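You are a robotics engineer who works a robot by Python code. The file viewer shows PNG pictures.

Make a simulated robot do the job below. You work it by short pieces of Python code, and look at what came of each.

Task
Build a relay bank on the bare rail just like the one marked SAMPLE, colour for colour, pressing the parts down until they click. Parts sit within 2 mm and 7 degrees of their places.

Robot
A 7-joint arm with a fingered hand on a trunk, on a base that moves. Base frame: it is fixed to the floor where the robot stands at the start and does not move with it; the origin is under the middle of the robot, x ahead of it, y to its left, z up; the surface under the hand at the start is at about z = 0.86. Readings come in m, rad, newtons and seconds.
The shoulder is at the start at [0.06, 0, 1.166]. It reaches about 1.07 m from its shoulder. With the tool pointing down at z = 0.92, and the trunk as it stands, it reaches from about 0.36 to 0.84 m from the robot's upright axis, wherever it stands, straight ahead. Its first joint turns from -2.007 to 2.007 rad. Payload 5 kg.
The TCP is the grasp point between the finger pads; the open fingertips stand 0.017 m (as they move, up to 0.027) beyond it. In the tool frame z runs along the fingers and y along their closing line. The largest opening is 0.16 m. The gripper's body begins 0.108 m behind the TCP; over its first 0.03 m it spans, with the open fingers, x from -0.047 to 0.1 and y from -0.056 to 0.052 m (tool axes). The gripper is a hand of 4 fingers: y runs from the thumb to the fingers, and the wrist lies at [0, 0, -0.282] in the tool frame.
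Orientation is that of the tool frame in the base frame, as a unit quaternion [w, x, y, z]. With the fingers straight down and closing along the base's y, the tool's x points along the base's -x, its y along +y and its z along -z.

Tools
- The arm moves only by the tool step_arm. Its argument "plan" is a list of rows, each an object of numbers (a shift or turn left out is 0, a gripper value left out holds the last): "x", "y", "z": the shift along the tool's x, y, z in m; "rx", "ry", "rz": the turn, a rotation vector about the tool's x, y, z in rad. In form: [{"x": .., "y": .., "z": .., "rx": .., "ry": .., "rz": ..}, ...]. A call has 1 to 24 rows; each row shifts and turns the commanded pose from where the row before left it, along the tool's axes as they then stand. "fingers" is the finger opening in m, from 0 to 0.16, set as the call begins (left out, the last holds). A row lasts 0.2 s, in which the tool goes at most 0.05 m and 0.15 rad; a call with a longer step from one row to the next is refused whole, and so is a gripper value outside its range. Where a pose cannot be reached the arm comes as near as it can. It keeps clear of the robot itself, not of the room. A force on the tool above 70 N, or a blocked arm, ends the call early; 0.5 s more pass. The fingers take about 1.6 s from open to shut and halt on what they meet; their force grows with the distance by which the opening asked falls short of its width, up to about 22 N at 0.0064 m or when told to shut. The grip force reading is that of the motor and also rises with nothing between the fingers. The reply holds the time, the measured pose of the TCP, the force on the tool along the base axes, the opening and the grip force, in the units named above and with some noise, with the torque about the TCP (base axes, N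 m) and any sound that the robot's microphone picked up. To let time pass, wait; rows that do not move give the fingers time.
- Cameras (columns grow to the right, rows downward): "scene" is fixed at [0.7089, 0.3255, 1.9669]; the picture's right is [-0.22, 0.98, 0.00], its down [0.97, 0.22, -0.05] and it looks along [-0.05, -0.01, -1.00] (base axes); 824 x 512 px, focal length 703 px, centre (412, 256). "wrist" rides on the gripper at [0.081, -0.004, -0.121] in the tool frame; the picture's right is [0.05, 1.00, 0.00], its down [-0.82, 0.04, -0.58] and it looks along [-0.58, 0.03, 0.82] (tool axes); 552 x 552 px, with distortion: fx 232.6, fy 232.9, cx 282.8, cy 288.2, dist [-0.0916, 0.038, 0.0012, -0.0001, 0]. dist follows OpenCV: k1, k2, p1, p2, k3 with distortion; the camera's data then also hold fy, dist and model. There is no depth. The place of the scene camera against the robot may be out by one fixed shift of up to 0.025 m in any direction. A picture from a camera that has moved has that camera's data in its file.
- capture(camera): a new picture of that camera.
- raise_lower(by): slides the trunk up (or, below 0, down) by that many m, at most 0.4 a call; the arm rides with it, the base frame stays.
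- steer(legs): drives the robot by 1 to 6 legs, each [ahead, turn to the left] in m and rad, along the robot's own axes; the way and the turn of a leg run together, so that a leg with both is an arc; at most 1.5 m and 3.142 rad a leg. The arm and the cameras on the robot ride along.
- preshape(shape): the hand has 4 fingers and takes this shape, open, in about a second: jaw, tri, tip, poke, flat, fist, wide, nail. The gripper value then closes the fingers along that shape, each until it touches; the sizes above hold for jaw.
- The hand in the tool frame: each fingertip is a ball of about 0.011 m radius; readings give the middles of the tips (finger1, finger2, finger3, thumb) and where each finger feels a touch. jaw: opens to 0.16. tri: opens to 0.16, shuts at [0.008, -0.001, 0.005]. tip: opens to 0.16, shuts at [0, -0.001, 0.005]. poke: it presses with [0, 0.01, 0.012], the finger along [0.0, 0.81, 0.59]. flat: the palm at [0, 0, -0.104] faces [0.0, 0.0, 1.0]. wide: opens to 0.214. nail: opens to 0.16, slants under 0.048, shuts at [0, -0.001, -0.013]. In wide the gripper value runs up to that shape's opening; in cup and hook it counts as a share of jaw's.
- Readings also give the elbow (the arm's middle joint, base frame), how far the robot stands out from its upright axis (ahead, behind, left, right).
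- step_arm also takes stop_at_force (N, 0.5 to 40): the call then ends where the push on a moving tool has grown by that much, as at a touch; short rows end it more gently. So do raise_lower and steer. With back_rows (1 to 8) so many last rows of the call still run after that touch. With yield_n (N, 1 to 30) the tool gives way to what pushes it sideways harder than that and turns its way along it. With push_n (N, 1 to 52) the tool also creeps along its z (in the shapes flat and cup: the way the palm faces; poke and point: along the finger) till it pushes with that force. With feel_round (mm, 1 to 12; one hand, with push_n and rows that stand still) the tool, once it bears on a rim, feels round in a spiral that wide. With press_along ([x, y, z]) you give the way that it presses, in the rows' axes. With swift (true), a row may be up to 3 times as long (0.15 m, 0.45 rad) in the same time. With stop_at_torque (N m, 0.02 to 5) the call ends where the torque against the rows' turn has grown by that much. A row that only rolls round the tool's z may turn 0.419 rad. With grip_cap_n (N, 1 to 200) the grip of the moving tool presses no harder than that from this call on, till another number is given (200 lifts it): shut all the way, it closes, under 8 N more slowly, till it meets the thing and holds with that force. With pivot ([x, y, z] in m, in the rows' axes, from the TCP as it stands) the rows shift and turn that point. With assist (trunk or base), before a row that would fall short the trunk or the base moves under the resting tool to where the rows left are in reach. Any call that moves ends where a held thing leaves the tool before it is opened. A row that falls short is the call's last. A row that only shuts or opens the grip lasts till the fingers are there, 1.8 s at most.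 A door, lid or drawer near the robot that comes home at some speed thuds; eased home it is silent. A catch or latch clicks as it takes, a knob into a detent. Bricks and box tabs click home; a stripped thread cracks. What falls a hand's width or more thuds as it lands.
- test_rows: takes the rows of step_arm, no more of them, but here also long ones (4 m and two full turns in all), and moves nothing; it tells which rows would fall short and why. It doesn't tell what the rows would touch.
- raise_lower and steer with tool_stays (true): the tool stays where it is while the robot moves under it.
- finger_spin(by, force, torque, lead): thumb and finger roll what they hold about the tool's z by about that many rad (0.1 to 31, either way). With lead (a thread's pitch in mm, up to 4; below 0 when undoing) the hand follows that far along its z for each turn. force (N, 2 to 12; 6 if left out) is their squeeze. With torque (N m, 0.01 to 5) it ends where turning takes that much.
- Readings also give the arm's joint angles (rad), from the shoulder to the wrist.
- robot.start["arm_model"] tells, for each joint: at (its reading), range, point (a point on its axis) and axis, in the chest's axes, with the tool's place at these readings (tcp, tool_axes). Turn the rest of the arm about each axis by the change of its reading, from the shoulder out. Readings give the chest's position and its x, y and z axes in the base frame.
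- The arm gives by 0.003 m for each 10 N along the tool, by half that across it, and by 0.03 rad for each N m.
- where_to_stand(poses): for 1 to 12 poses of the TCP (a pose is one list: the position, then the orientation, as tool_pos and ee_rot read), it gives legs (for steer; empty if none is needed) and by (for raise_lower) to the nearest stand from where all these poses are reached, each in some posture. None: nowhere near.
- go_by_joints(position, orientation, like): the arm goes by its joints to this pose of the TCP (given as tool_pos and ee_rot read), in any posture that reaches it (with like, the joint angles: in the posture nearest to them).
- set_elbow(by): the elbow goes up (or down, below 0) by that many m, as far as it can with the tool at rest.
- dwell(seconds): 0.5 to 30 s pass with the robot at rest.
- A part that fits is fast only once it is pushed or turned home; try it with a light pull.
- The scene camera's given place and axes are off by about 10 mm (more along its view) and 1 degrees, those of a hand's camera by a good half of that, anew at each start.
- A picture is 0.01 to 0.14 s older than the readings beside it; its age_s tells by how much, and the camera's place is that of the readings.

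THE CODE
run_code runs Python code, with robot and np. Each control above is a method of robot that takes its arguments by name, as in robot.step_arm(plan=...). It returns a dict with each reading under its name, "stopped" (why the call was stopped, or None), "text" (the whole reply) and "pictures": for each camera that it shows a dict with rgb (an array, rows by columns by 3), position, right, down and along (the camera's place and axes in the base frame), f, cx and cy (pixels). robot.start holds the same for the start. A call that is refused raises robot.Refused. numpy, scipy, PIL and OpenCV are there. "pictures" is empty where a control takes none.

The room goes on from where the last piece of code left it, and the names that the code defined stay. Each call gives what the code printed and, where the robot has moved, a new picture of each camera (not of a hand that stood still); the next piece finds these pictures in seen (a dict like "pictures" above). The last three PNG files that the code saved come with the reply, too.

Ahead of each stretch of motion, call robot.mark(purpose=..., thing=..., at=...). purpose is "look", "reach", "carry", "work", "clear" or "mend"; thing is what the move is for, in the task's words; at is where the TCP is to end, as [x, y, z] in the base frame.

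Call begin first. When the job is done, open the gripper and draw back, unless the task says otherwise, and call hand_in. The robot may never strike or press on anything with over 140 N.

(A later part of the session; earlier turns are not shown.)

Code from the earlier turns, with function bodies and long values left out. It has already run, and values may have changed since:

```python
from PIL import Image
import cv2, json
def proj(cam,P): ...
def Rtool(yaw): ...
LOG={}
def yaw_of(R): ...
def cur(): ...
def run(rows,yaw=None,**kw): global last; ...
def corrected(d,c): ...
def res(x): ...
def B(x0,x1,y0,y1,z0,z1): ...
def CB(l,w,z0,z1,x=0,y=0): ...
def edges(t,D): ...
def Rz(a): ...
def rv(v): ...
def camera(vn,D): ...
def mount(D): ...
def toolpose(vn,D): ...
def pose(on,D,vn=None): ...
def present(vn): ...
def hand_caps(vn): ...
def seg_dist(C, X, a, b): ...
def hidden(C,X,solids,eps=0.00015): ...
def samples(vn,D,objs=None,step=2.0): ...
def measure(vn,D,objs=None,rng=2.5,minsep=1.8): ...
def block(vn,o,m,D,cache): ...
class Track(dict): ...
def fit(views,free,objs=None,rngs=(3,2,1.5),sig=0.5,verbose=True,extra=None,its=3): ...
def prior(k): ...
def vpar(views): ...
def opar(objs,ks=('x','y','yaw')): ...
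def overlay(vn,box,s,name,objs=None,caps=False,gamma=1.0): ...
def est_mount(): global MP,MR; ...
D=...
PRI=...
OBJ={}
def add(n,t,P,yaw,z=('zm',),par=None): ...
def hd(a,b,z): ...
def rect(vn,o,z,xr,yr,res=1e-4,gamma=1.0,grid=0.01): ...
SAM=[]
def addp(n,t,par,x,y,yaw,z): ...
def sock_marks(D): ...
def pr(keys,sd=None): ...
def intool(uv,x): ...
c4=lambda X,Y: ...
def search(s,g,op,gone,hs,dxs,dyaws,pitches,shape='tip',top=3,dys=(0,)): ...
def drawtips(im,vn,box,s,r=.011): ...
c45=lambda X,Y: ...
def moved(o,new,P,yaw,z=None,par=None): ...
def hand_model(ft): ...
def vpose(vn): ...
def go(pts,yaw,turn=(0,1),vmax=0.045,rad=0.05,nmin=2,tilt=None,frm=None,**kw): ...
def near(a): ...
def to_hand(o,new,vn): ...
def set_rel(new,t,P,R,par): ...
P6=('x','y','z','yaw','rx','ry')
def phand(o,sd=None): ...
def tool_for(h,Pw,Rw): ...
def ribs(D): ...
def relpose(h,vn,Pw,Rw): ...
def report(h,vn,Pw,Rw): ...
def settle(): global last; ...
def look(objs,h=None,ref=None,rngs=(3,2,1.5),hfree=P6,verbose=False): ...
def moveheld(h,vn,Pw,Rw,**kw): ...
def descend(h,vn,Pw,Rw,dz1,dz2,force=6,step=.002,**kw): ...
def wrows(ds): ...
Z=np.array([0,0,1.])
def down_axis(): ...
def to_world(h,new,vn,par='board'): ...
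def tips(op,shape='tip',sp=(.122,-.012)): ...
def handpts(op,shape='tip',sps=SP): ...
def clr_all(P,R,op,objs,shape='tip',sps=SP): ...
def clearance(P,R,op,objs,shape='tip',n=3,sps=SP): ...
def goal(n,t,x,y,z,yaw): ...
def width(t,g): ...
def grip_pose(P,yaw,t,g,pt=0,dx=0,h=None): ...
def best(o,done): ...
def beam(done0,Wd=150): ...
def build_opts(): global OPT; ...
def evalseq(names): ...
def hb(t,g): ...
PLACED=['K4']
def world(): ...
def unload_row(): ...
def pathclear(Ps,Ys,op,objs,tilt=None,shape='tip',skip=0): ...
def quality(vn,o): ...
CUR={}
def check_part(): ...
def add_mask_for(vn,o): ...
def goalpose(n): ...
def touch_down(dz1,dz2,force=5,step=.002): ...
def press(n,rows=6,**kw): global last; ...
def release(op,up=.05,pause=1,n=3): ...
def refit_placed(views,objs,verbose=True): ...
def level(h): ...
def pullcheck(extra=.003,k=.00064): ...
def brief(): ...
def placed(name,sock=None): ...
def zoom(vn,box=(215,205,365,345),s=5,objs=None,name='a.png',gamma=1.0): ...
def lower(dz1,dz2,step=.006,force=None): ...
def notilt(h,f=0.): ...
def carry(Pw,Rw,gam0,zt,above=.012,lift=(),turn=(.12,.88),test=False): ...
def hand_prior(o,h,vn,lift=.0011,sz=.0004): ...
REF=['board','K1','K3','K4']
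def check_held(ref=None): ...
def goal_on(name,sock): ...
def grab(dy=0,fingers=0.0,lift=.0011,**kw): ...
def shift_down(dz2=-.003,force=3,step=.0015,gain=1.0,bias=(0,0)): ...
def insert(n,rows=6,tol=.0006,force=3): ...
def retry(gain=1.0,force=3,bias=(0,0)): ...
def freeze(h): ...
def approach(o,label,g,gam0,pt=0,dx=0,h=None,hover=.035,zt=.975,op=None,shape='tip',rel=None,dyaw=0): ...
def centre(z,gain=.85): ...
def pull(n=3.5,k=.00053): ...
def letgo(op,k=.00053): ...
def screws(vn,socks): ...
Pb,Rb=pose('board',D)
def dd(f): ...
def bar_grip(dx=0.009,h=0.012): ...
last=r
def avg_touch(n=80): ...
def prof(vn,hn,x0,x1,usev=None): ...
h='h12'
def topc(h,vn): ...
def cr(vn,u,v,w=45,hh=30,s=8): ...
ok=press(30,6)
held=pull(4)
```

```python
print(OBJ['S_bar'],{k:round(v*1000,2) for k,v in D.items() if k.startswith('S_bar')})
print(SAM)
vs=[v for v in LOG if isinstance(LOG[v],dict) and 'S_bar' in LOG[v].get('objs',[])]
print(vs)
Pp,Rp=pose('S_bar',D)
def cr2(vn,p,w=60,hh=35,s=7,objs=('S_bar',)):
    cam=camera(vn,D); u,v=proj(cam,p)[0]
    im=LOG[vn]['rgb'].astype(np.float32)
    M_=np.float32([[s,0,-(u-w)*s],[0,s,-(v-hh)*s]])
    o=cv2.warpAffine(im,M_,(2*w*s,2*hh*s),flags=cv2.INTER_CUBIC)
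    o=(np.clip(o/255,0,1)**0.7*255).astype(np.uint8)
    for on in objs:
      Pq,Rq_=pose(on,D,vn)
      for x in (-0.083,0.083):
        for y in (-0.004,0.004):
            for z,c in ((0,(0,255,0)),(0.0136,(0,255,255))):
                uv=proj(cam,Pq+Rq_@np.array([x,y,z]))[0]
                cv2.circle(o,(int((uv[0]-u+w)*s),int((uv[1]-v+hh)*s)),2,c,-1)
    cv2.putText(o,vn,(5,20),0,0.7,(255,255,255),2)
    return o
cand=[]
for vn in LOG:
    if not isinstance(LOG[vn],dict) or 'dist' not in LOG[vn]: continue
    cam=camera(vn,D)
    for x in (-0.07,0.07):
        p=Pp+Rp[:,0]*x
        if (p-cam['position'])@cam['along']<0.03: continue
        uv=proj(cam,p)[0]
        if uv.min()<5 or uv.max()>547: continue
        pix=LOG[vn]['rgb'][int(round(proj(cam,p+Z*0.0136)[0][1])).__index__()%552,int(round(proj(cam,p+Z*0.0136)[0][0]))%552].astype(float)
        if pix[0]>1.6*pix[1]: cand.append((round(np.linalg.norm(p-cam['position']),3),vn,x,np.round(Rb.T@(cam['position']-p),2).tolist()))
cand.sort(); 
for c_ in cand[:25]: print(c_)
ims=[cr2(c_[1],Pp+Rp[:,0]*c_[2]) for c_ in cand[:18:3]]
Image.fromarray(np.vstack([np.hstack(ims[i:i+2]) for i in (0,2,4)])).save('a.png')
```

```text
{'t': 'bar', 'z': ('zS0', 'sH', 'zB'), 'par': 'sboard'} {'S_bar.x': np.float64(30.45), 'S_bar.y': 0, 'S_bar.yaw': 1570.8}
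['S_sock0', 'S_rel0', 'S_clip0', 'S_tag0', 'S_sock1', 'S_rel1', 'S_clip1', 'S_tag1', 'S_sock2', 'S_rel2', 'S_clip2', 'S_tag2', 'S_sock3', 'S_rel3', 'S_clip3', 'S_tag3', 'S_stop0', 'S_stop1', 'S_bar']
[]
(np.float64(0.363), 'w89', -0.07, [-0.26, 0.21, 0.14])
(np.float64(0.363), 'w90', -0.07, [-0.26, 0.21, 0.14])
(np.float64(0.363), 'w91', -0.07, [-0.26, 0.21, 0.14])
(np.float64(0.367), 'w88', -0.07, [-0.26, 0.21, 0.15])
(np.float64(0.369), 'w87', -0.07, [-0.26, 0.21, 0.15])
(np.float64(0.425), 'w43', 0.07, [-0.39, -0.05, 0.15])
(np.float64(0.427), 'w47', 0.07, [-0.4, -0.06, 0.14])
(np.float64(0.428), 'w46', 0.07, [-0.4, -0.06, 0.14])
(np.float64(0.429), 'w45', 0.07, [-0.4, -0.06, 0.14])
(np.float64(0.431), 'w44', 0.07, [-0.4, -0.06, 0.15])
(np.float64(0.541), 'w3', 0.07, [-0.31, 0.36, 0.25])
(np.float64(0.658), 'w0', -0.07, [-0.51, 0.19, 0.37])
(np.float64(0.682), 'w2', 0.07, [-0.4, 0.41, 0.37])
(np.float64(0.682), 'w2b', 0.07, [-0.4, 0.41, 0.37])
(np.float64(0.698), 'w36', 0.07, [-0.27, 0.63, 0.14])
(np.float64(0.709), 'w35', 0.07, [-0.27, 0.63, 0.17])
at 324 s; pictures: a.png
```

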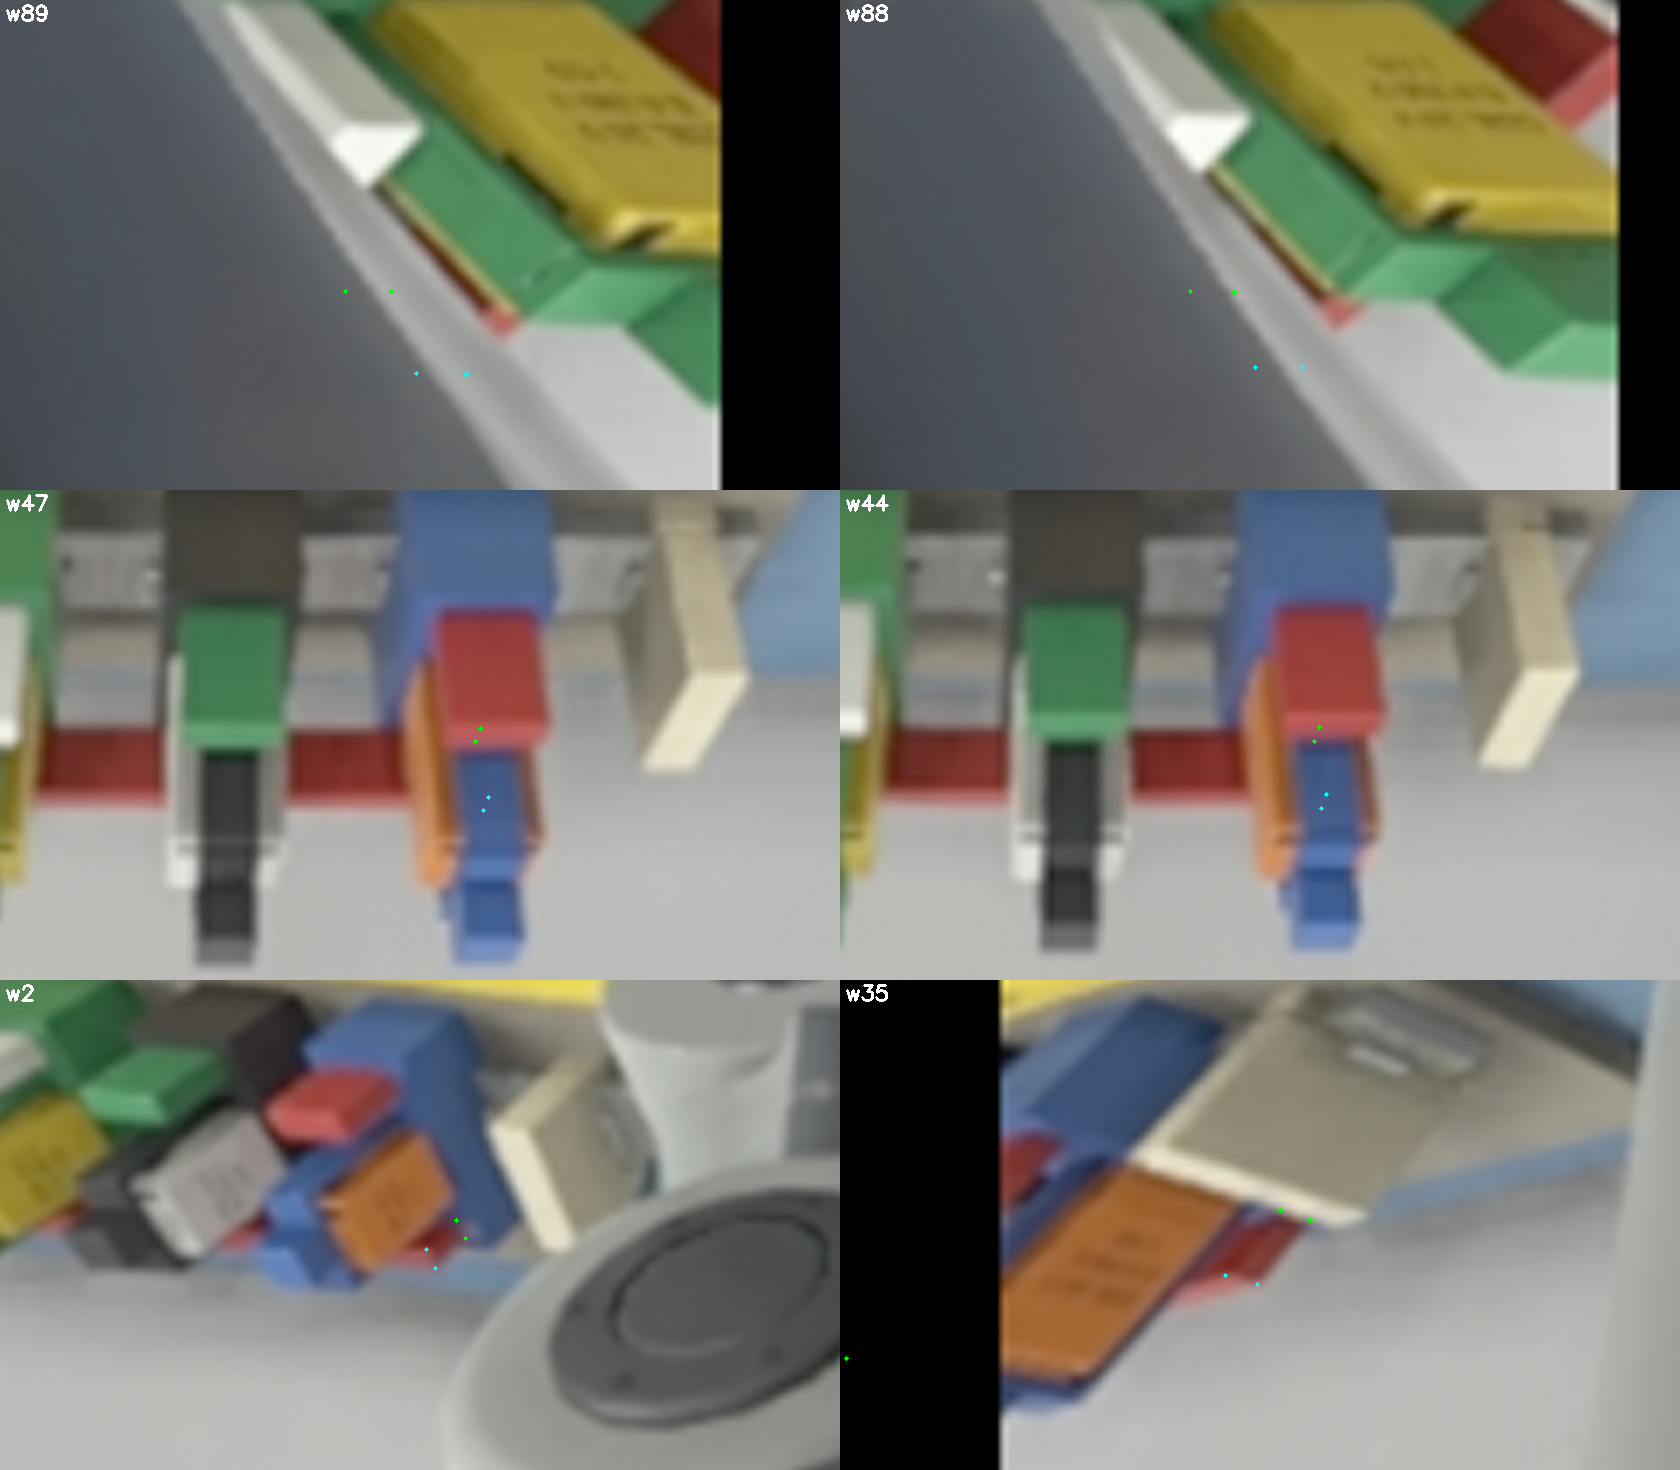

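```python
robot.mark(purpose='mend',thing='red bar',at=[0.7261,0.0215,0.932])
F=np.array(last['mean force'])
side=np.r_[F[:2],0]*0.00012
run(wrows([side+Z*0.002,Z*0.004,Z*0.004,Z*0.002,Z*0,Z*0]),stop_at_force=8); brief()
check_held()
zoom(CUR['vn'],box=(200,110,390,400),s=4,objs=PLACED+[CUR['h_']],name='a.png',gamma=0.7)
```

```text
t 325.5 P [0.7258 0.0218 0.9315] yaw -67.28 tilt [-0.0155 -0.0034] F [-1.3, -0.4, -0.2] [-0.23, 0.05, -0.05] M [0.03, 0.0, 0.02] op 0.0035 g 22.5 
    ['touch: [[0.03, 0.0021, 0.0061], [0.0, 0.0025, 0.0062], [-0.0308, 0.0028, 0.0054], [-0.0002, -0.0055, 0.006]]']
h12 {'x': 9.36, 'y': -1.51, 'z': -17.9, 'yaw': -180.04, 'rx': 0.8, 'ry': 0.01} [0.11, 0.05, 0.24, 0.05, 0.03, 0.15]
w93 view corr [-0.45 -0.22  0.6   0.67  0.28 -1.12]
quality (317, 0.59, 0.39)
offset mm [ 0.86  0.59 14.22] deg [ 0.    0.19 -0.2 ]
at 326 s; pictures: scene, wrist, a.png
```

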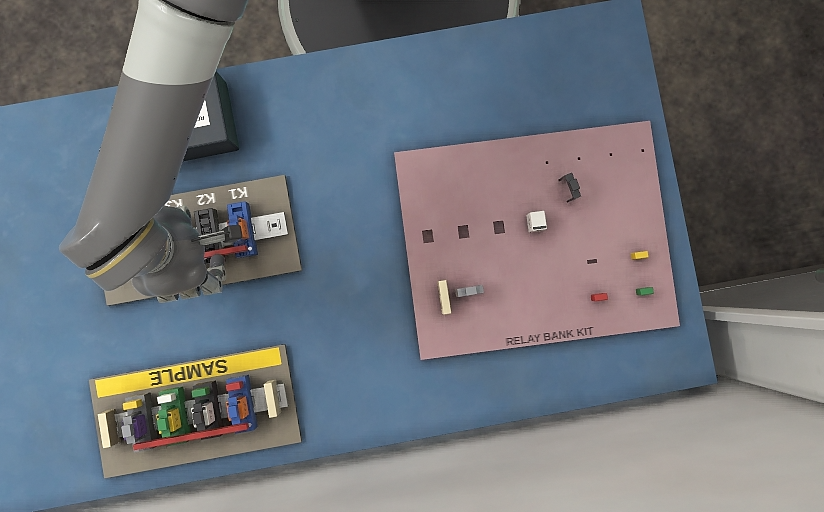

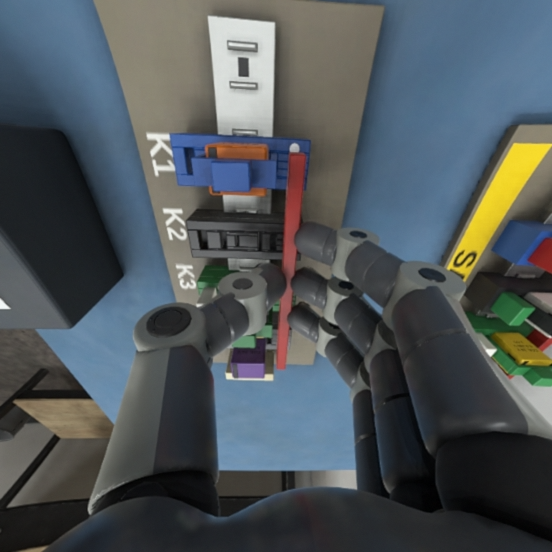

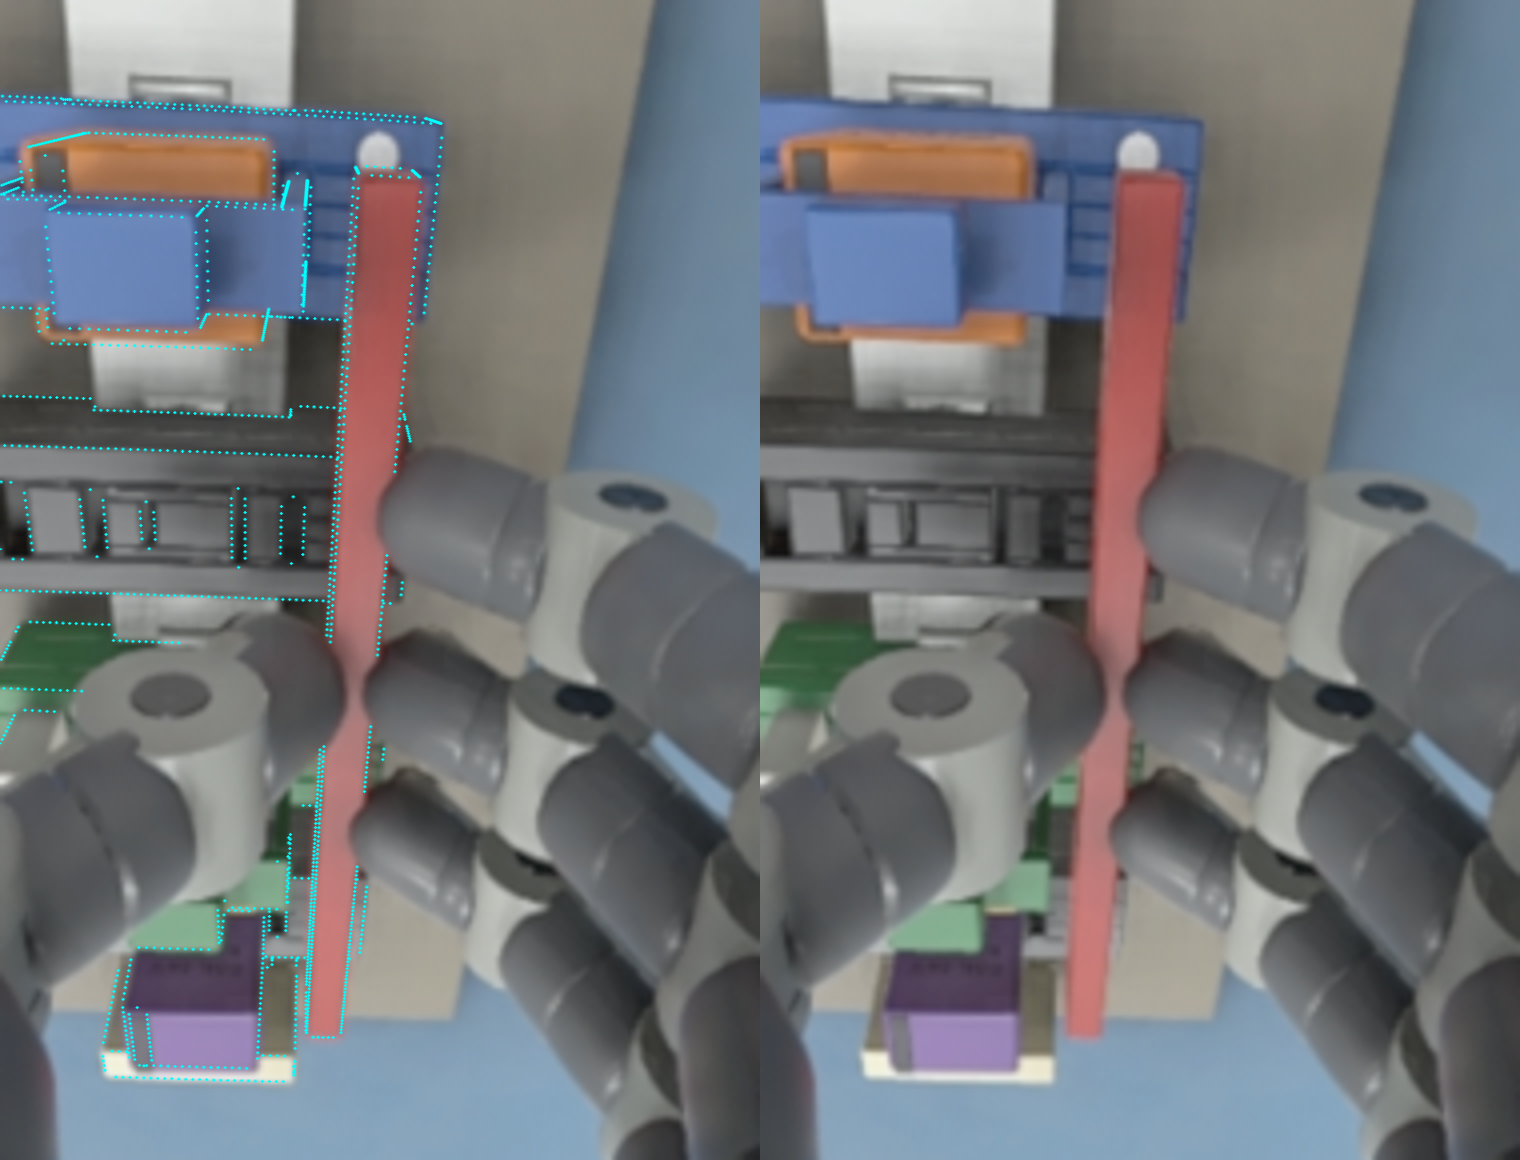

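```python
D['G_bar.x']=0.0311; D['G_bar.yaw']=np.pi/2+0.001
Pw,Rw=goalpose('bar'); CUR.update(Pw=Pw,Rw=Rw)
centre(.0105)
d,e=relpose(h,CUR['vn'],Pw,Rw)
if np.hypot(d[0],d[1])<0.0008:
    shift_down(force=4); print(CUR['snap'])
```

```text
t 326.5 P [0.7267 0.0214 0.9285] yaw -67.40 tilt [-0.0146 -0.0032] F [-0.3, -0.2, -0.4] [0.17, 0.18, -0.86] M [0.03, 0.0, -0.05] op 0.0035 g 22.2 
    ['touch: [[0.0305, 0.0029, 0.0065], [-0.0002, 0.0036, 0.006], [-0.0301, 0.0029, 0.0053], [-0.0001, -0.0051, 0.0064]]']
h12 {'x': 9.42, 'y': -1.54, 'z': -17.92, 'yaw': -180.07, 'rx': 0.8, 'ry': -0.03} [0.11, 0.05, 0.25, 0.05, 0.03, 0.15]
w94 view corr [-0.21  0.32  0.91  0.48  0.71 -0.79]
quality (317, 0.59, 0.41)
offset mm [ 0.74  0.51 10.06] deg [ 0.03  0.1  -0.16]
at 327 s; pictures: scene, wrist
```

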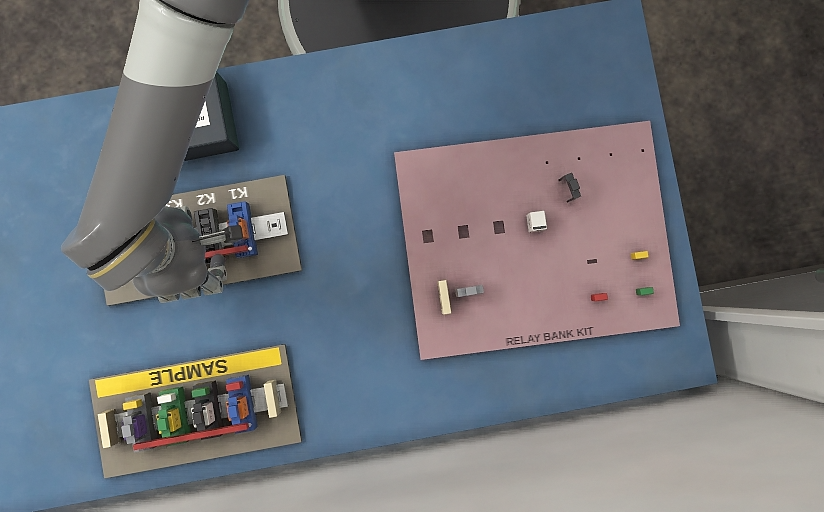

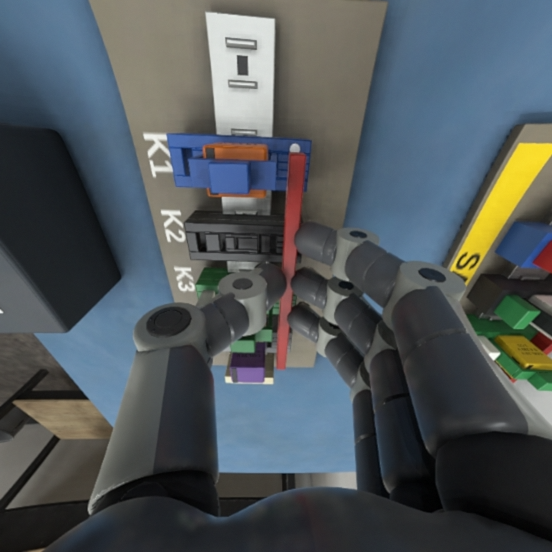

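```python
shift_down(force=4,gain=0.8); print(CUR['snap'])
```

```text
t 329.3 P [0.7259 0.0208 0.9169] yaw -67.20 tilt [-0.0148 -0.0042] F [-0.6, 0.4, 2.0]  M [0.0, 0.01, 0.03] op 0.0035 g 22.3 STOP stopped in row 11: the force on the tool changed by as much as was ask
    ['touch: [[0.0295, 0.0031, 0.006], [-0.0001, 0.0033, 0.0062], [-0.0305, 0.0037, 0.0069], [0.0003, -0.0049, 0.0061]]']
h12 {'x': 8.45, 'y': -1.48, 'z': -17.73, 'yaw': -179.88, 'rx': 0.8, 'ry': 0.04} [0.13, 0.04, 0.26, 0.05, 0.03, 0.15]
w95 view corr [-1.09  0.01  2.02 -0.36  0.39 -0.75]
quality (267, 0.67, 0.38)
offset mm [ 0.57 -0.42 -0.33] deg [0.06 0.24 0.07]
False
at 329 s; pictures: scene, wrist
```

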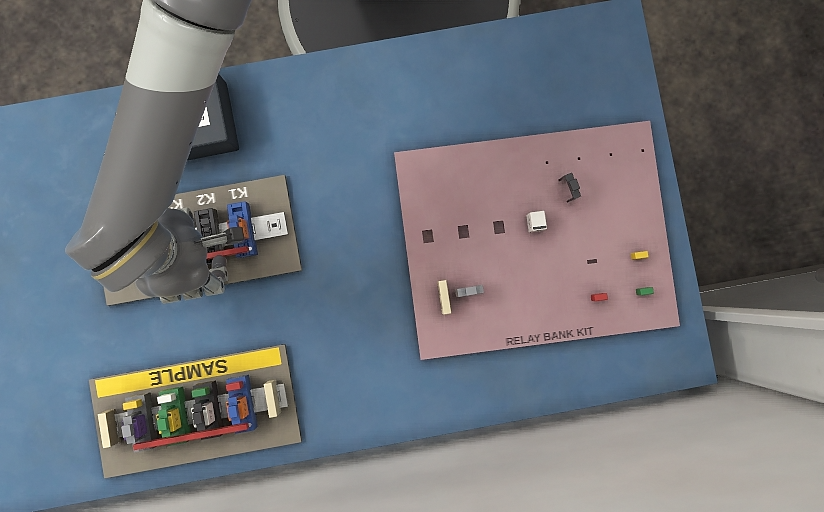

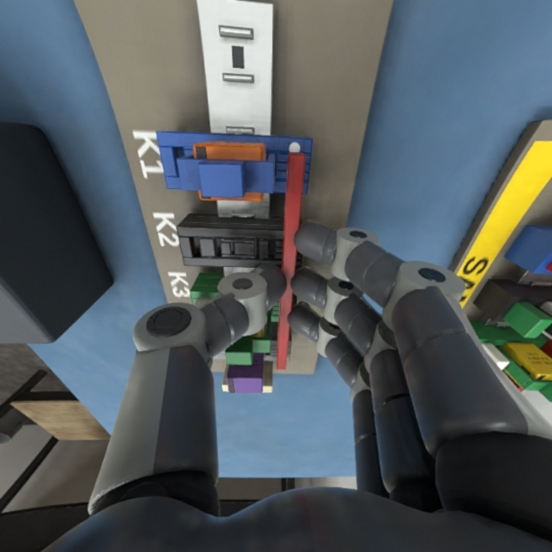

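```python
robot.mark(purpose='work',thing='red bar',at=[0.7259,0.0208,0.923])
run(wrows([Z*0.0003,Z*0.0007,Z*0.004,Z*0.006]),fingers=0.016); brief()
run([{}],fingers=0.0); brief()
ok=press(45,10); print(ok); print(last['fingertips'])
```

```text
t 331.3 P [0.7276 0.0207 0.9276] yaw -67.21 tilt [-0.0148 -0.004 ] F [-0.4, 0.2, -0.2]  M [-0.01, 0.03, 0.02] op 0.0159 g 0.0 
t 332.4 P [0.7276 0.0208 0.9274] yaw -67.23 tilt [-0.0144 -0.0033] F [0.9, 0.5, -0.5] [-0.29, -0.18, -0.18] M [0.0, -0.04, 0.01] op 0.0 g 21.2 
    ['touch: [-, -, [-0.0333, 0.0022, 0.0175], -]']
t 334.6 P [0.7292 0.0223 0.9258] yaw -67.38 tilt [-0.0248 -0.0106] F [-2.1, 2.9, 46.3] [-0.27, 2.96, 33.32] M [0.01, 0.21, 0.01] op 0.0 g 22.4 
    ['touch: [[0.03, -0.0003, 0.0156], -, [-0.0311, 0.0007, 0.0151], [0.0011, -0.0056, 0.0132]]']
False
[[0.03, 0.0031, 0.0038], [0.0004, 0.0098, 0.0064], [-0.03, 0.0028, 0.0057], [0.0009, -0.0074, 0.0021]]
at 335 s; pictures: scene, wrist
```

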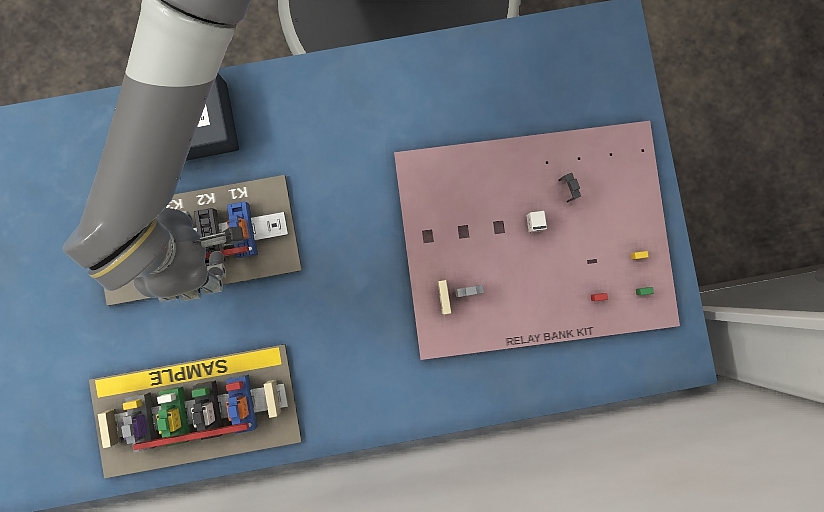

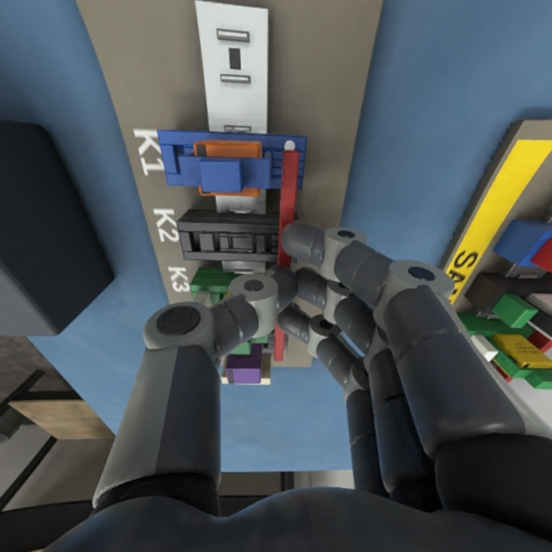

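```python
Dsave=dict(D); PRIsave=dict(PRI)
print({k:(round(v[0]*1000,2),v[1]) for k,v in PRI.items() if k[:2] in('K1','K2','K3','K4')})
for k in list(PRI):
    if k[:3] in('K1.','K2.','K3.','K4.'): PRI.pop(k)
vs=['w81','w85','w86','w87','w88','w89','w92','w93','w94']
sd=fit(vs,vpar(vs)+opar(['K1','K2','K3','K4'],P6),objs=['board','K1','K2','K3','K4'],rngs=(2,1.5))
for o in ['K1','K2','K3','K4']: phand(o,sd)
D.update(Dsave)
vs=['w77','w78','w79','w80']
for v in vs: LOG[v]['objs']=[o for o in LOG[v]['objs'] if o!='K2']
sd=fit(vs,vpar(vs)+opar(['K1','K3','K4'],P6),objs=['board','K1','K3','K4'],rngs=(2,1.5))
for o in ['K1','K3','K4']: phand(o,sd)
D.update(Dsave); PRI.clear(); PRI.update(PRIsave)
for k in OBJ:
    if k[0]=='h' and k[1:].isdigit(): print(k,OBJ[k]['t'],round(np.degrees(D[k+'.yaw'])))
```

```text
{'K3.rx': (0, 0.005), 'K3.ry': (0, 0.005), 'K4.rx': (0, 0.005), 'K4.ry': (0, 0.005), 'K1.rx': (0, 0.005), 'K1.ry': (0, 0.005), 'K1.z': (1.6, 0.0003), 'K3.z': (1.6, 0.0003), 'K4.z': (1.6, 0.0003), 'K2.z': (1.5, 0.0005)}
w81 885 med 0.21; w85 583 med 0.20; w86 561 med 0.20; w87 636 med 0.22; w88 610 med 0.22; w89 616 med 0.23; w92 625 med 0.21; w93 606 med 0.22; w94 602 med 0.21; 
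K1 {'x': -0.56, 'y': 75.38, 'z': 1.79, 'yaw': -0.08, 'rx': 0.12, 'ry': 1.05} [0.08, 0.05, 0.09, 0.05, 0.14, 0.25]
K2 {'x': 0.66, 'y': 25.65, 'z': 2.1, 'yaw': 0.24, 'rx': 1.83, 'ry': -0.15} [0.06, 0.06, 0.1, 0.07, 0.09, 0.15]
K3 {'x': 0.83, 'y': -24.33, 'z': 2.02, 'yaw': 0.63, 'rx': 0.61, 'ry': -0.77} [0.1, 0.13, 0.17, 0.24, 0.2, 0.31]
K4 {'x': 0.15, 'y': -75.02, 'z': 1.69, 'yaw': 0.11, 'rx': -0.19, 'ry': 0.11} [0.21, 0.46, 0.37, 0.51, 0.32, 0.47]
w77 627 med 0.17; w78 621 med 0.17; w79 639 med 0.17; w80 698 med 0.19; 
K1 {'x': 0.04, 'y': 75.52, 'z': 1.23, 'yaw': 0.08, 'rx': 1.27, 'ry': -1.14} [0.05, 0.04, 0.08, 0.04, 0.09, 0.19]
K3 {'x': 0.63, 'y': -24.73, 'z': 1.95, 'yaw': 0.23, 'rx': -0.17, 'ry': -0.25} [0.1, 0.14, 0.12, 0.3, 0.19, 0.3]
K4 {'x': 0.04, 'y': -75.81, 'z': 1.01, 'yaw': -0.17, 'rx': -0.48, 'ry': 0.36} [0.15, 0.3, 0.18, 0.55, 0.3, 0.41]
h1 sock -179
h2 sock 90
h3 sock -90
h4 rel -90
h5 clip 90
h6 tag 90
h7 stop 90
h8 rel -89
h9 clip -90
h10 rel -90
h11 sock 90
h12 bar -180
at 335 s; pictures: none, as the robot has not moved
```

```python
for hh in ['h4','h5','h6','h7','h8','h9','h10']:
    vs=[v for v in LOG if isinstance(LOG[v],dict) and hh in LOG[v].get('objs',[])]
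    ys=[(v,round(np.degrees(yaw_of(toolpose(v,D)[1])))) for v in vs]
    print(hh,OBJ[hh]['t'],ys)
for o in OBJ:
    if o.split('_')[0] in('rel','tag','clip','sock') or o.startswith('stop'): print(o,round(np.degrees(D[o+'.yaw']),1))
print(round(np.degrees(D['mat.yaw']),1),round(np.degrees(D['board.yaw']),1))
for v in ['w93','w94','w95']: print(LOG[v]['read'].get('text','')[-200:] if isinstance(LOG[v]['read'],dict) else '')
```

```text
h4 rel [('w31', 110), ('w32', -67), ('w33', -67), ('w34', -67)]
h5 clip [('w36', -3), ('w37', -67), ('w38', -67), ('w39', -67), ('w40', -67)]
h6 tag [('w42', 19), ('w43', 20), ('w44', 22), ('w45', 22), ('w46', 22), ('w47', 22)]
h7 stop [('w49', 25), ('w50', -69), ('w51', -67), ('w52', -67)]
h8 rel [('w54', 109), ('w55', -67), ('w56', -67), ('w57', -67), ('w58', -67)]
h9 clip [('w60', 145), ('w61', 113), ('w62', 113), ('w63', 113)]
h10 rel [('w65', 110), ('w66', -67), ('w67', -67), ('w68', -67), ('w69', -67), ('w70', -67)]
sock_grey -136.5
sock_blue 113.9
sock_green -65.4
sock_black -155.6
rel_yellow 19.9
rel_orange 19.8
rel_purple 20.5
rel_white 19.5
clip_black 33.0
clip_green 86.9
clip_blue 54.7
clip_grey 111.7
stopA 21.0
stopB 114.9
tag_white 108.5
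tag_yellow 110.5
tag_red 110.4
tag_green 110.3
sock_grey2 196.4
19.7 22.7
at 335 s; pictures: none, as the robot has not moved
```

```python
def rec(v):
    r=LOG[v]['read']
    t=r.get('text','')
    ex=[l for l in t.split('\n') if l.startswith(('heard','stopped'))]
    print(v,r.get('time'),np.round(r['tool_pos'],4),r.get('contact_force'),r.get('mean force'),[e[:28] for e in ex])
for hh in ['h1','h2','h3','h4','h5','h6','h7','h8','h9','h10','h11','h12']:
    print(hh,OBJ[hh]['t'])
    for v in [v for v in LOG if isinstance(LOG[v],dict) and hh in LOG[v].get('objs',[])]: rec(v)
```

```text
h1 sock
w9 35.6 [ 0.7315 -0.0672  0.9027] None None []
w10 37.6 [ 0.7321 -0.0675  0.9018] None None []
w11 54.4 [ 0.7315 -0.0662  0.9012] None None []
w12 56.0 [ 0.7317 -0.0663  0.8965] None None []
w13 57.1 [ 0.7329 -0.0678  0.8947] None None []
w14 57.7 [ 0.7329 -0.0681  0.8951] None None []
w15 58.6 [ 0.7325 -0.0668  0.8977] None None []
h2 sock
w19 73.9 [0.7224 0.4561 0.8991] None None []
w20 78.4 [ 0.708  -0.0214  0.9068] None None []
w21 79.9 [ 0.7101 -0.0223  0.9013] None None []
w22 81.5 [ 0.7095 -0.0235  0.8937] None None []
h3 sock
w25 93.0 [0.6532 0.377  0.8973] None None []
w26 97.4 [0.667  0.0694 0.9082] None None []
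w27 99.0 [0.6699 0.0694 0.902 ] None None []
w28 100.6 [0.6712 0.0687 0.8934] None None []
h4 rel
w31 108.9 [0.6168 0.344  0.9085] None None []
w32 116.4 [ 0.7124 -0.0224  0.9509] None None []
w33 118.5 [ 0.7122 -0.0208  0.9365] None None []
w34 120.0 [ 0.7124 -0.0213  0.9306] None None []
h5 clip
w36 131.7 [0.5464 0.611  0.9196] None None []
w37 136.4 [ 0.7138 -0.0215  0.9793] None None []
w38 139.1 [ 0.7104 -0.0225  0.9475] None None []
w39 141.5 [ 0.7121 -0.0223  0.9371] None None []
w40 142.4 [ 0.7115 -0.0222  0.9354] None None []
h6 tag
w42 154.4 [0.6023 0.5991 0.8957] None None []
w43 159.6 [ 0.6868 -0.0342  0.9289] None None []
w44 161.3 [ 0.6814 -0.0351  0.9276] None None []
w45 163.0 [ 0.681  -0.0355  0.9246] None None []
w46 164.4 [ 0.6829 -0.0346  0.9221] None None []
w47 165.6 [ 0.6814 -0.036   0.9182] None None []
h7 stop
w49 176.1 [0.5963 0.5393 0.9096] None None []
w50 181.1 [ 0.7463 -0.115   0.915 ] None None []
w51 182.6 [ 0.7466 -0.1123  0.9149] None None []
w52 184.9 [ 0.7466 -0.1132  0.9079] None None []
h8 rel
w54 198.9 [0.599  0.395  0.9074] None None []
w55 206.1 [0.6711 0.0712 0.9401] None None []
w56 207.7 [0.6741 0.0694 0.9365] None None []
w57 209.5 [0.6723 0.069  0.9358] None None []
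w58 210.8 [0.6724 0.0687 0.9301] None None []
h9 clip
w60 223.5 [0.6448 0.4728 0.9201] None None []
w61 227.3 [0.6692 0.0684 0.9831] None None []
w62 230.0 [0.6715 0.0691 0.9476] None None []
w63 232.6 [0.6716 0.0698 0.9373] None None []
h10 rel
w65 242.6 [0.5823 0.4481 0.9069] None None []
w66 250.3 [ 0.7281 -0.069   0.9394] None None []
w67 251.3 [ 0.7311 -0.0699  0.9382] None None []
w68 253.1 [ 0.7318 -0.0686  0.9355] None None []
w69 254.4 [ 0.7323 -0.0688  0.9293] None None []
w70 257.4 [ 0.7311 -0.0682  0.9332] None None []
h11 sock
w72 263.9 [0.6735 0.0695 0.9384] None None []
w73 265.6 [0.6739 0.0698 0.948 ] None None []
w74 268.6 [0.6736 0.0699 0.936 ] None None []
w76 281.8 [0.6684 0.546  0.8984] None None []
w77 289.1 [0.6878 0.0193 0.9055] None None []
w78 290.0 [0.6902 0.0214 0.9046] None None []
w79 292.0 [0.6924 0.0201 0.9016] None None []
w80 293.8 [0.6924 0.0216 0.8931] None None []
h12 bar
w84 306.2 [0.4402 0.5794 0.8932] None None []
w85 311.6 [0.7249 0.0196 0.9581] None None []
w86 314.0 [0.7228 0.0237 0.9561] None None []
w87 316.0 [0.7249 0.0192 0.9329] None None []
w88 317.0 [0.726  0.022  0.9297] None None []
w89 319.7 [0.7262 0.0215 0.9183] None None []
w90 321.1 [0.7275 0.0215 0.9177] None None []
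w91 322.5 [0.7275 0.0215 0.9172] None None []
w92 324.1 [0.7269 0.0224 0.9194] None None []
w93 325.5 [0.7258 0.0218 0.9309] None None []
w94 326.5 [0.7271 0.0218 0.9281] None None []
w95 329.3 [0.7255 0.0209 0.9162] None None []
at 335 s; pictures: none, as the robot has not moved
```

```python
P0,R0,y0=cur()
Vb=Rb[:,1]; Ub=Rb[:,0]
P1=P0+Vb*0.031+Z*0.008-Ub*0.002
R1_=Rtool(y0)@rv((-0.014,-0.07,0))
print('f1 dz',(R1_@np.array([0.03,0,0]))[2], clearance(P1-Z*0.006,R1_,0.0,[o for o in PLACED],'jaw'))
assert (R1_@np.array([0.03,0,0]))[2]<0
F=np.array(last['contact_force'])
d=np.r_[F[:2]*0.00025,F[2]*0.00055]
rows=wrows([d*0.45,d*0.55+Z*0.004,Z*0.004+Vb*0.008,Vb*0.014-Ub*0.001,Vb*0.009-Ub*0.001])
# pitch over the sliding rows
for r_ in rows[2:]: r_['ry']=-0.066/3
robot.mark(purpose='mend',thing='red bar',at=[round(float(x),4) for x in P1-Z*0.005])
run(rows,stop_at_force=None) if False else run(rows); brief()
Pn=cur()[0]; print(np.round(Rb.T@(Pn-Pb)*1000,1))
vn=look(PLACED+['board'],ref=REF); print(np.round(Rb.T@(toolpose(vn,D)[0]-Pb)*1000,1),last['fingertips'])
```

```text
f1 dz -0.002098216854406143 [(8.9, 'R1', 'th'), (9.8, 'C1', 'th'), (10.9, 'K1', 'f1')]
t 335.9 P [0.7129 0.048  0.934 ] yaw -67.53 tilt [-0.0155 -0.0695] F [1.9, -0.2, 0.0]  M [-0.01, -0.04, -0.07] op 0.0 g 21.8 
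    ['touch: [[0.0295, -0.0112, 0.0021], -, -, -]']
[31.9 38.9 62.9]
w96 view corr [-0.92  0.62  1.46  1.17  0.08 -1.27]
[31.2 40.  62.9] [[0.0298, -0.001, 0.0027], [0.0004, 0.0121, 0.0068], [-0.0297, -0.004, 0.0021], [-0.0004, -0.0049, 0.0017]]
at 336 s; pictures: scene, wrist
```

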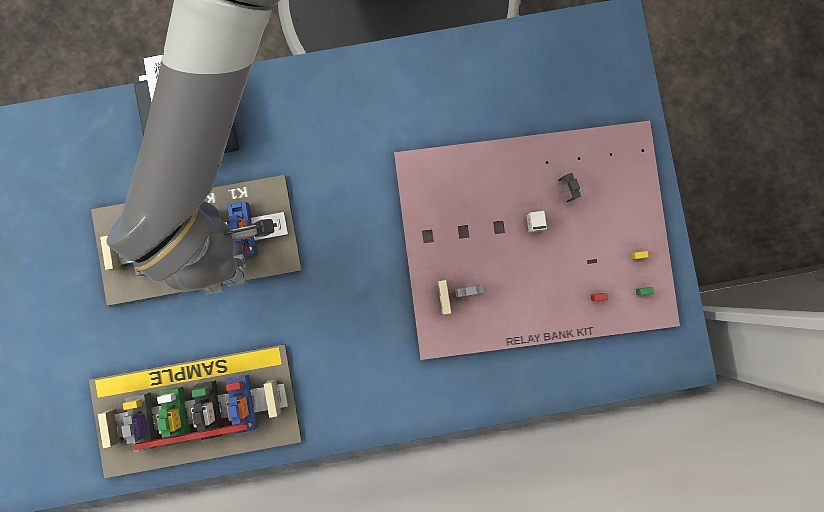

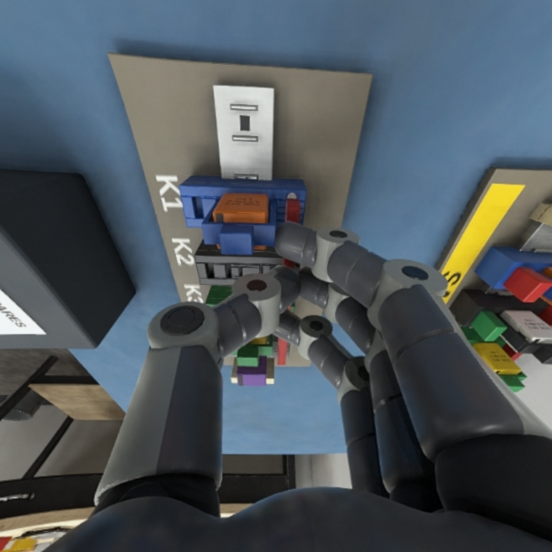

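```python
run(wrows([Z*0,Z*0,-Ub*0.004,-Ub*0.004-Z*0.002,Z*0]),fingers=0.005,stop_at_force=4); brief(); print(last['fingertips'])
Pn,Rn,_=cur()
for t in last['fingertips']: print(np.round(Rb.T@(Pn+Rn@np.array(t)-Pb)*1000,1))
```

```text
t 337.6 P [0.7051 0.045  0.9329] yaw -67.48 tilt [-0.0154 -0.0673] F [0.4, 0.0, 0.1]  M [-0.02, -0.02, -0.01] op 0.0046 g 0.0 
[[0.0293, 0.0135, 0.0056], [0.0002, 0.0129, 0.0062], [-0.0301, 0.0129, 0.0063], [0.0005, -0.015, 0.0034]]
[37.3 68.  54.3]
[36.5 38.9 55.7]
[36.4  8.7 57.6]
[ 8.6 39.5 58. ]
at 338 s; pictures: scene, wrist
```

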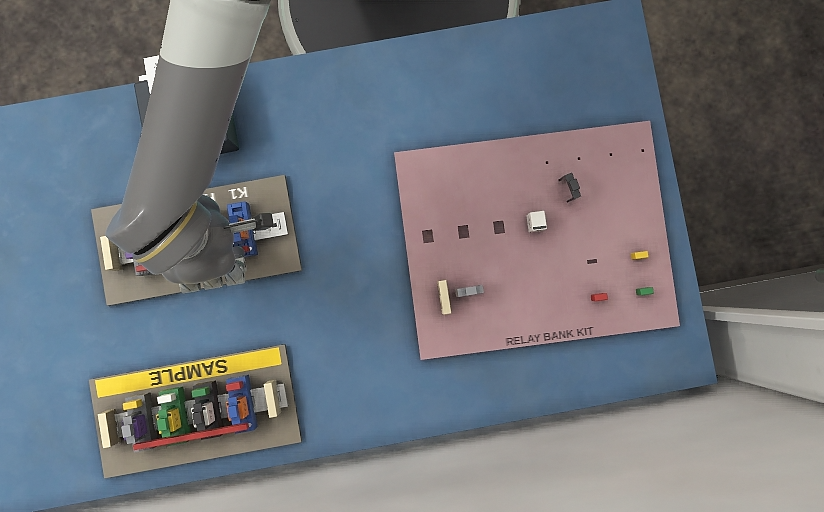

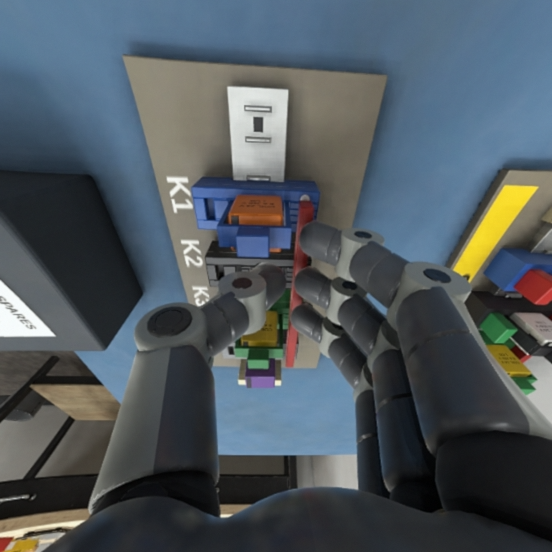

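```python
ok=press(22,8); print(ok); print(last['fingertips'])
```

```text
t 339.7 P [0.7084 0.0466 0.9301] yaw -67.75 tilt [-0.0336 -0.0476] F [2.6, 0.5, 24.8] [3.32, 0.46, 18.33] M [0.92, 0.12, -0.08] op 0.0042 g 0.0 
    ['touch: [[0.0375, 0.0072, 0.0173], -, -, -]']
False
[[0.0301, 0.0107, 0.005], [0.0002, 0.0129, 0.0062], [-0.0301, 0.0129, 0.0063], [0.0005, -0.015, 0.0034]]
at 340 s; pictures: scene, wrist
```

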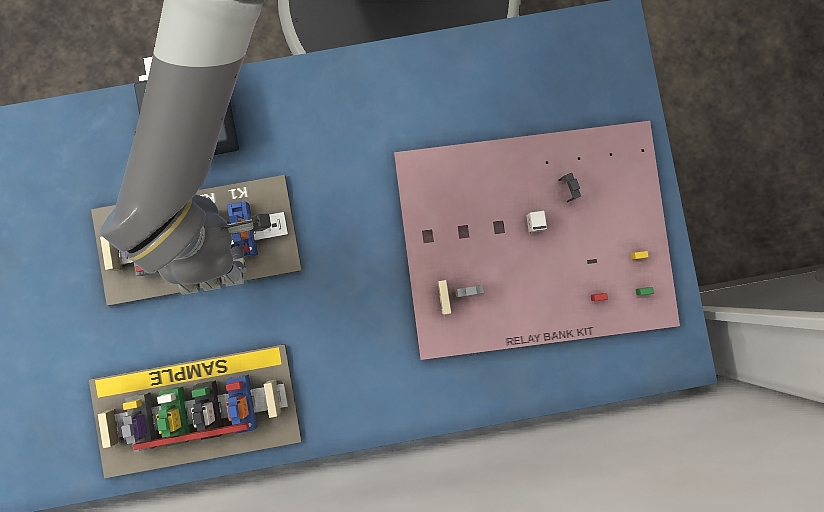

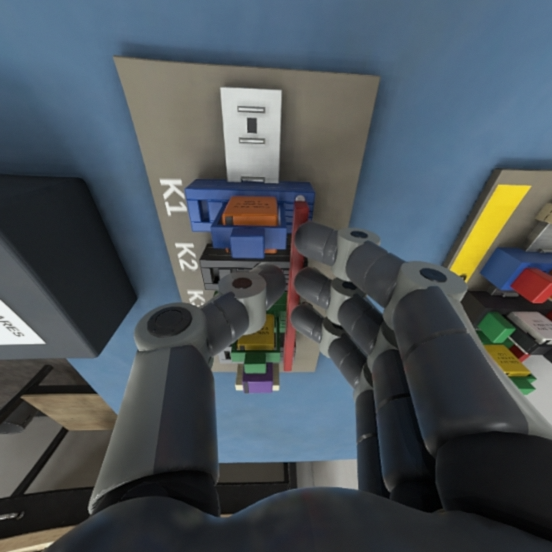

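```python
F=np.array(last['contact_force'])
d=np.r_[F[:2]*0.00025,F[2]*0.0006]
Pt,y_,tl=tool_for('h12',Pw,Rw); y_=near(y_)
robot.mark(purpose='mend',thing='red bar',at=[round(float(x),4) for x in Pt])
run(wrows([d*0.5,d*0.5+Z*0.005])); brief()
P0,R0,y0=cur()
go([[Pt[0],Pt[1],P0[2]+0.001],Pt+Z*0.013],y_,tilt=(-0.02,0,0),vmax=0.015,rad=0.004,fingers=0.02); brief()
# the seated bar as a placed object, for the fit
if 'B0' not in OBJ:
    OBJ['B0']=dict(OBJ['G_bar'])
for p_ in P6:
    D['B0.'+p_]=D.get('G_bar.'+p_,0.0)
vn=look(PLACED+['board','B0'],ref=REF)
sd=fit([vn],opar(['B0']),['B0'],(3,2,1.5),verbose=False); phand('B0',sd)
Pn,Rn=toolpose(vn,D)[:2]
print(np.round(Rb.T@(Pn-Pt)*1000,1))
zoom(vn,box=(190,110,390,400),s=4,objs=PLACED+['B0'],name='a.png',gamma=0.7)
```

```text
t 340.6 P [0.7065 0.0458 0.938 ] yaw -67.37 tilt [-0.0132 -0.0679] F [0.7, -0.8, -0.1]  M [-0.01, -0.02, -0.01] op 0.0049 g 0.0 
t 342.1 P [0.7256 0.0199 0.9302] yaw -67.26 tilt [-0.0188 -0.0019] F [0.1, -0.1, 0.5]  M [0.04, 0.0, -0.02] op 0.0187 g 0.0 
t 342.1 P [0.7256 0.0199 0.9302] yaw -67.26 tilt [-0.0188 -0.0019] F [0.1, -0.1, 0.5]  M [0.04, 0.0, -0.02] op 0.0187 g 0.0 
w97 view corr [-0.62  0.08  1.    1.18  0.17 -0.73]
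B0 {'x': 31.08, 'y': 0.57, 'z': 27.94, 'yaw': 90.11, 'rx': 0.0, 'ry': 0.0} [0.04, 0.15, 0.05]
[-1.3  0.9 12.5]
at 342 s; pictures: scene, wrist, a.png
```

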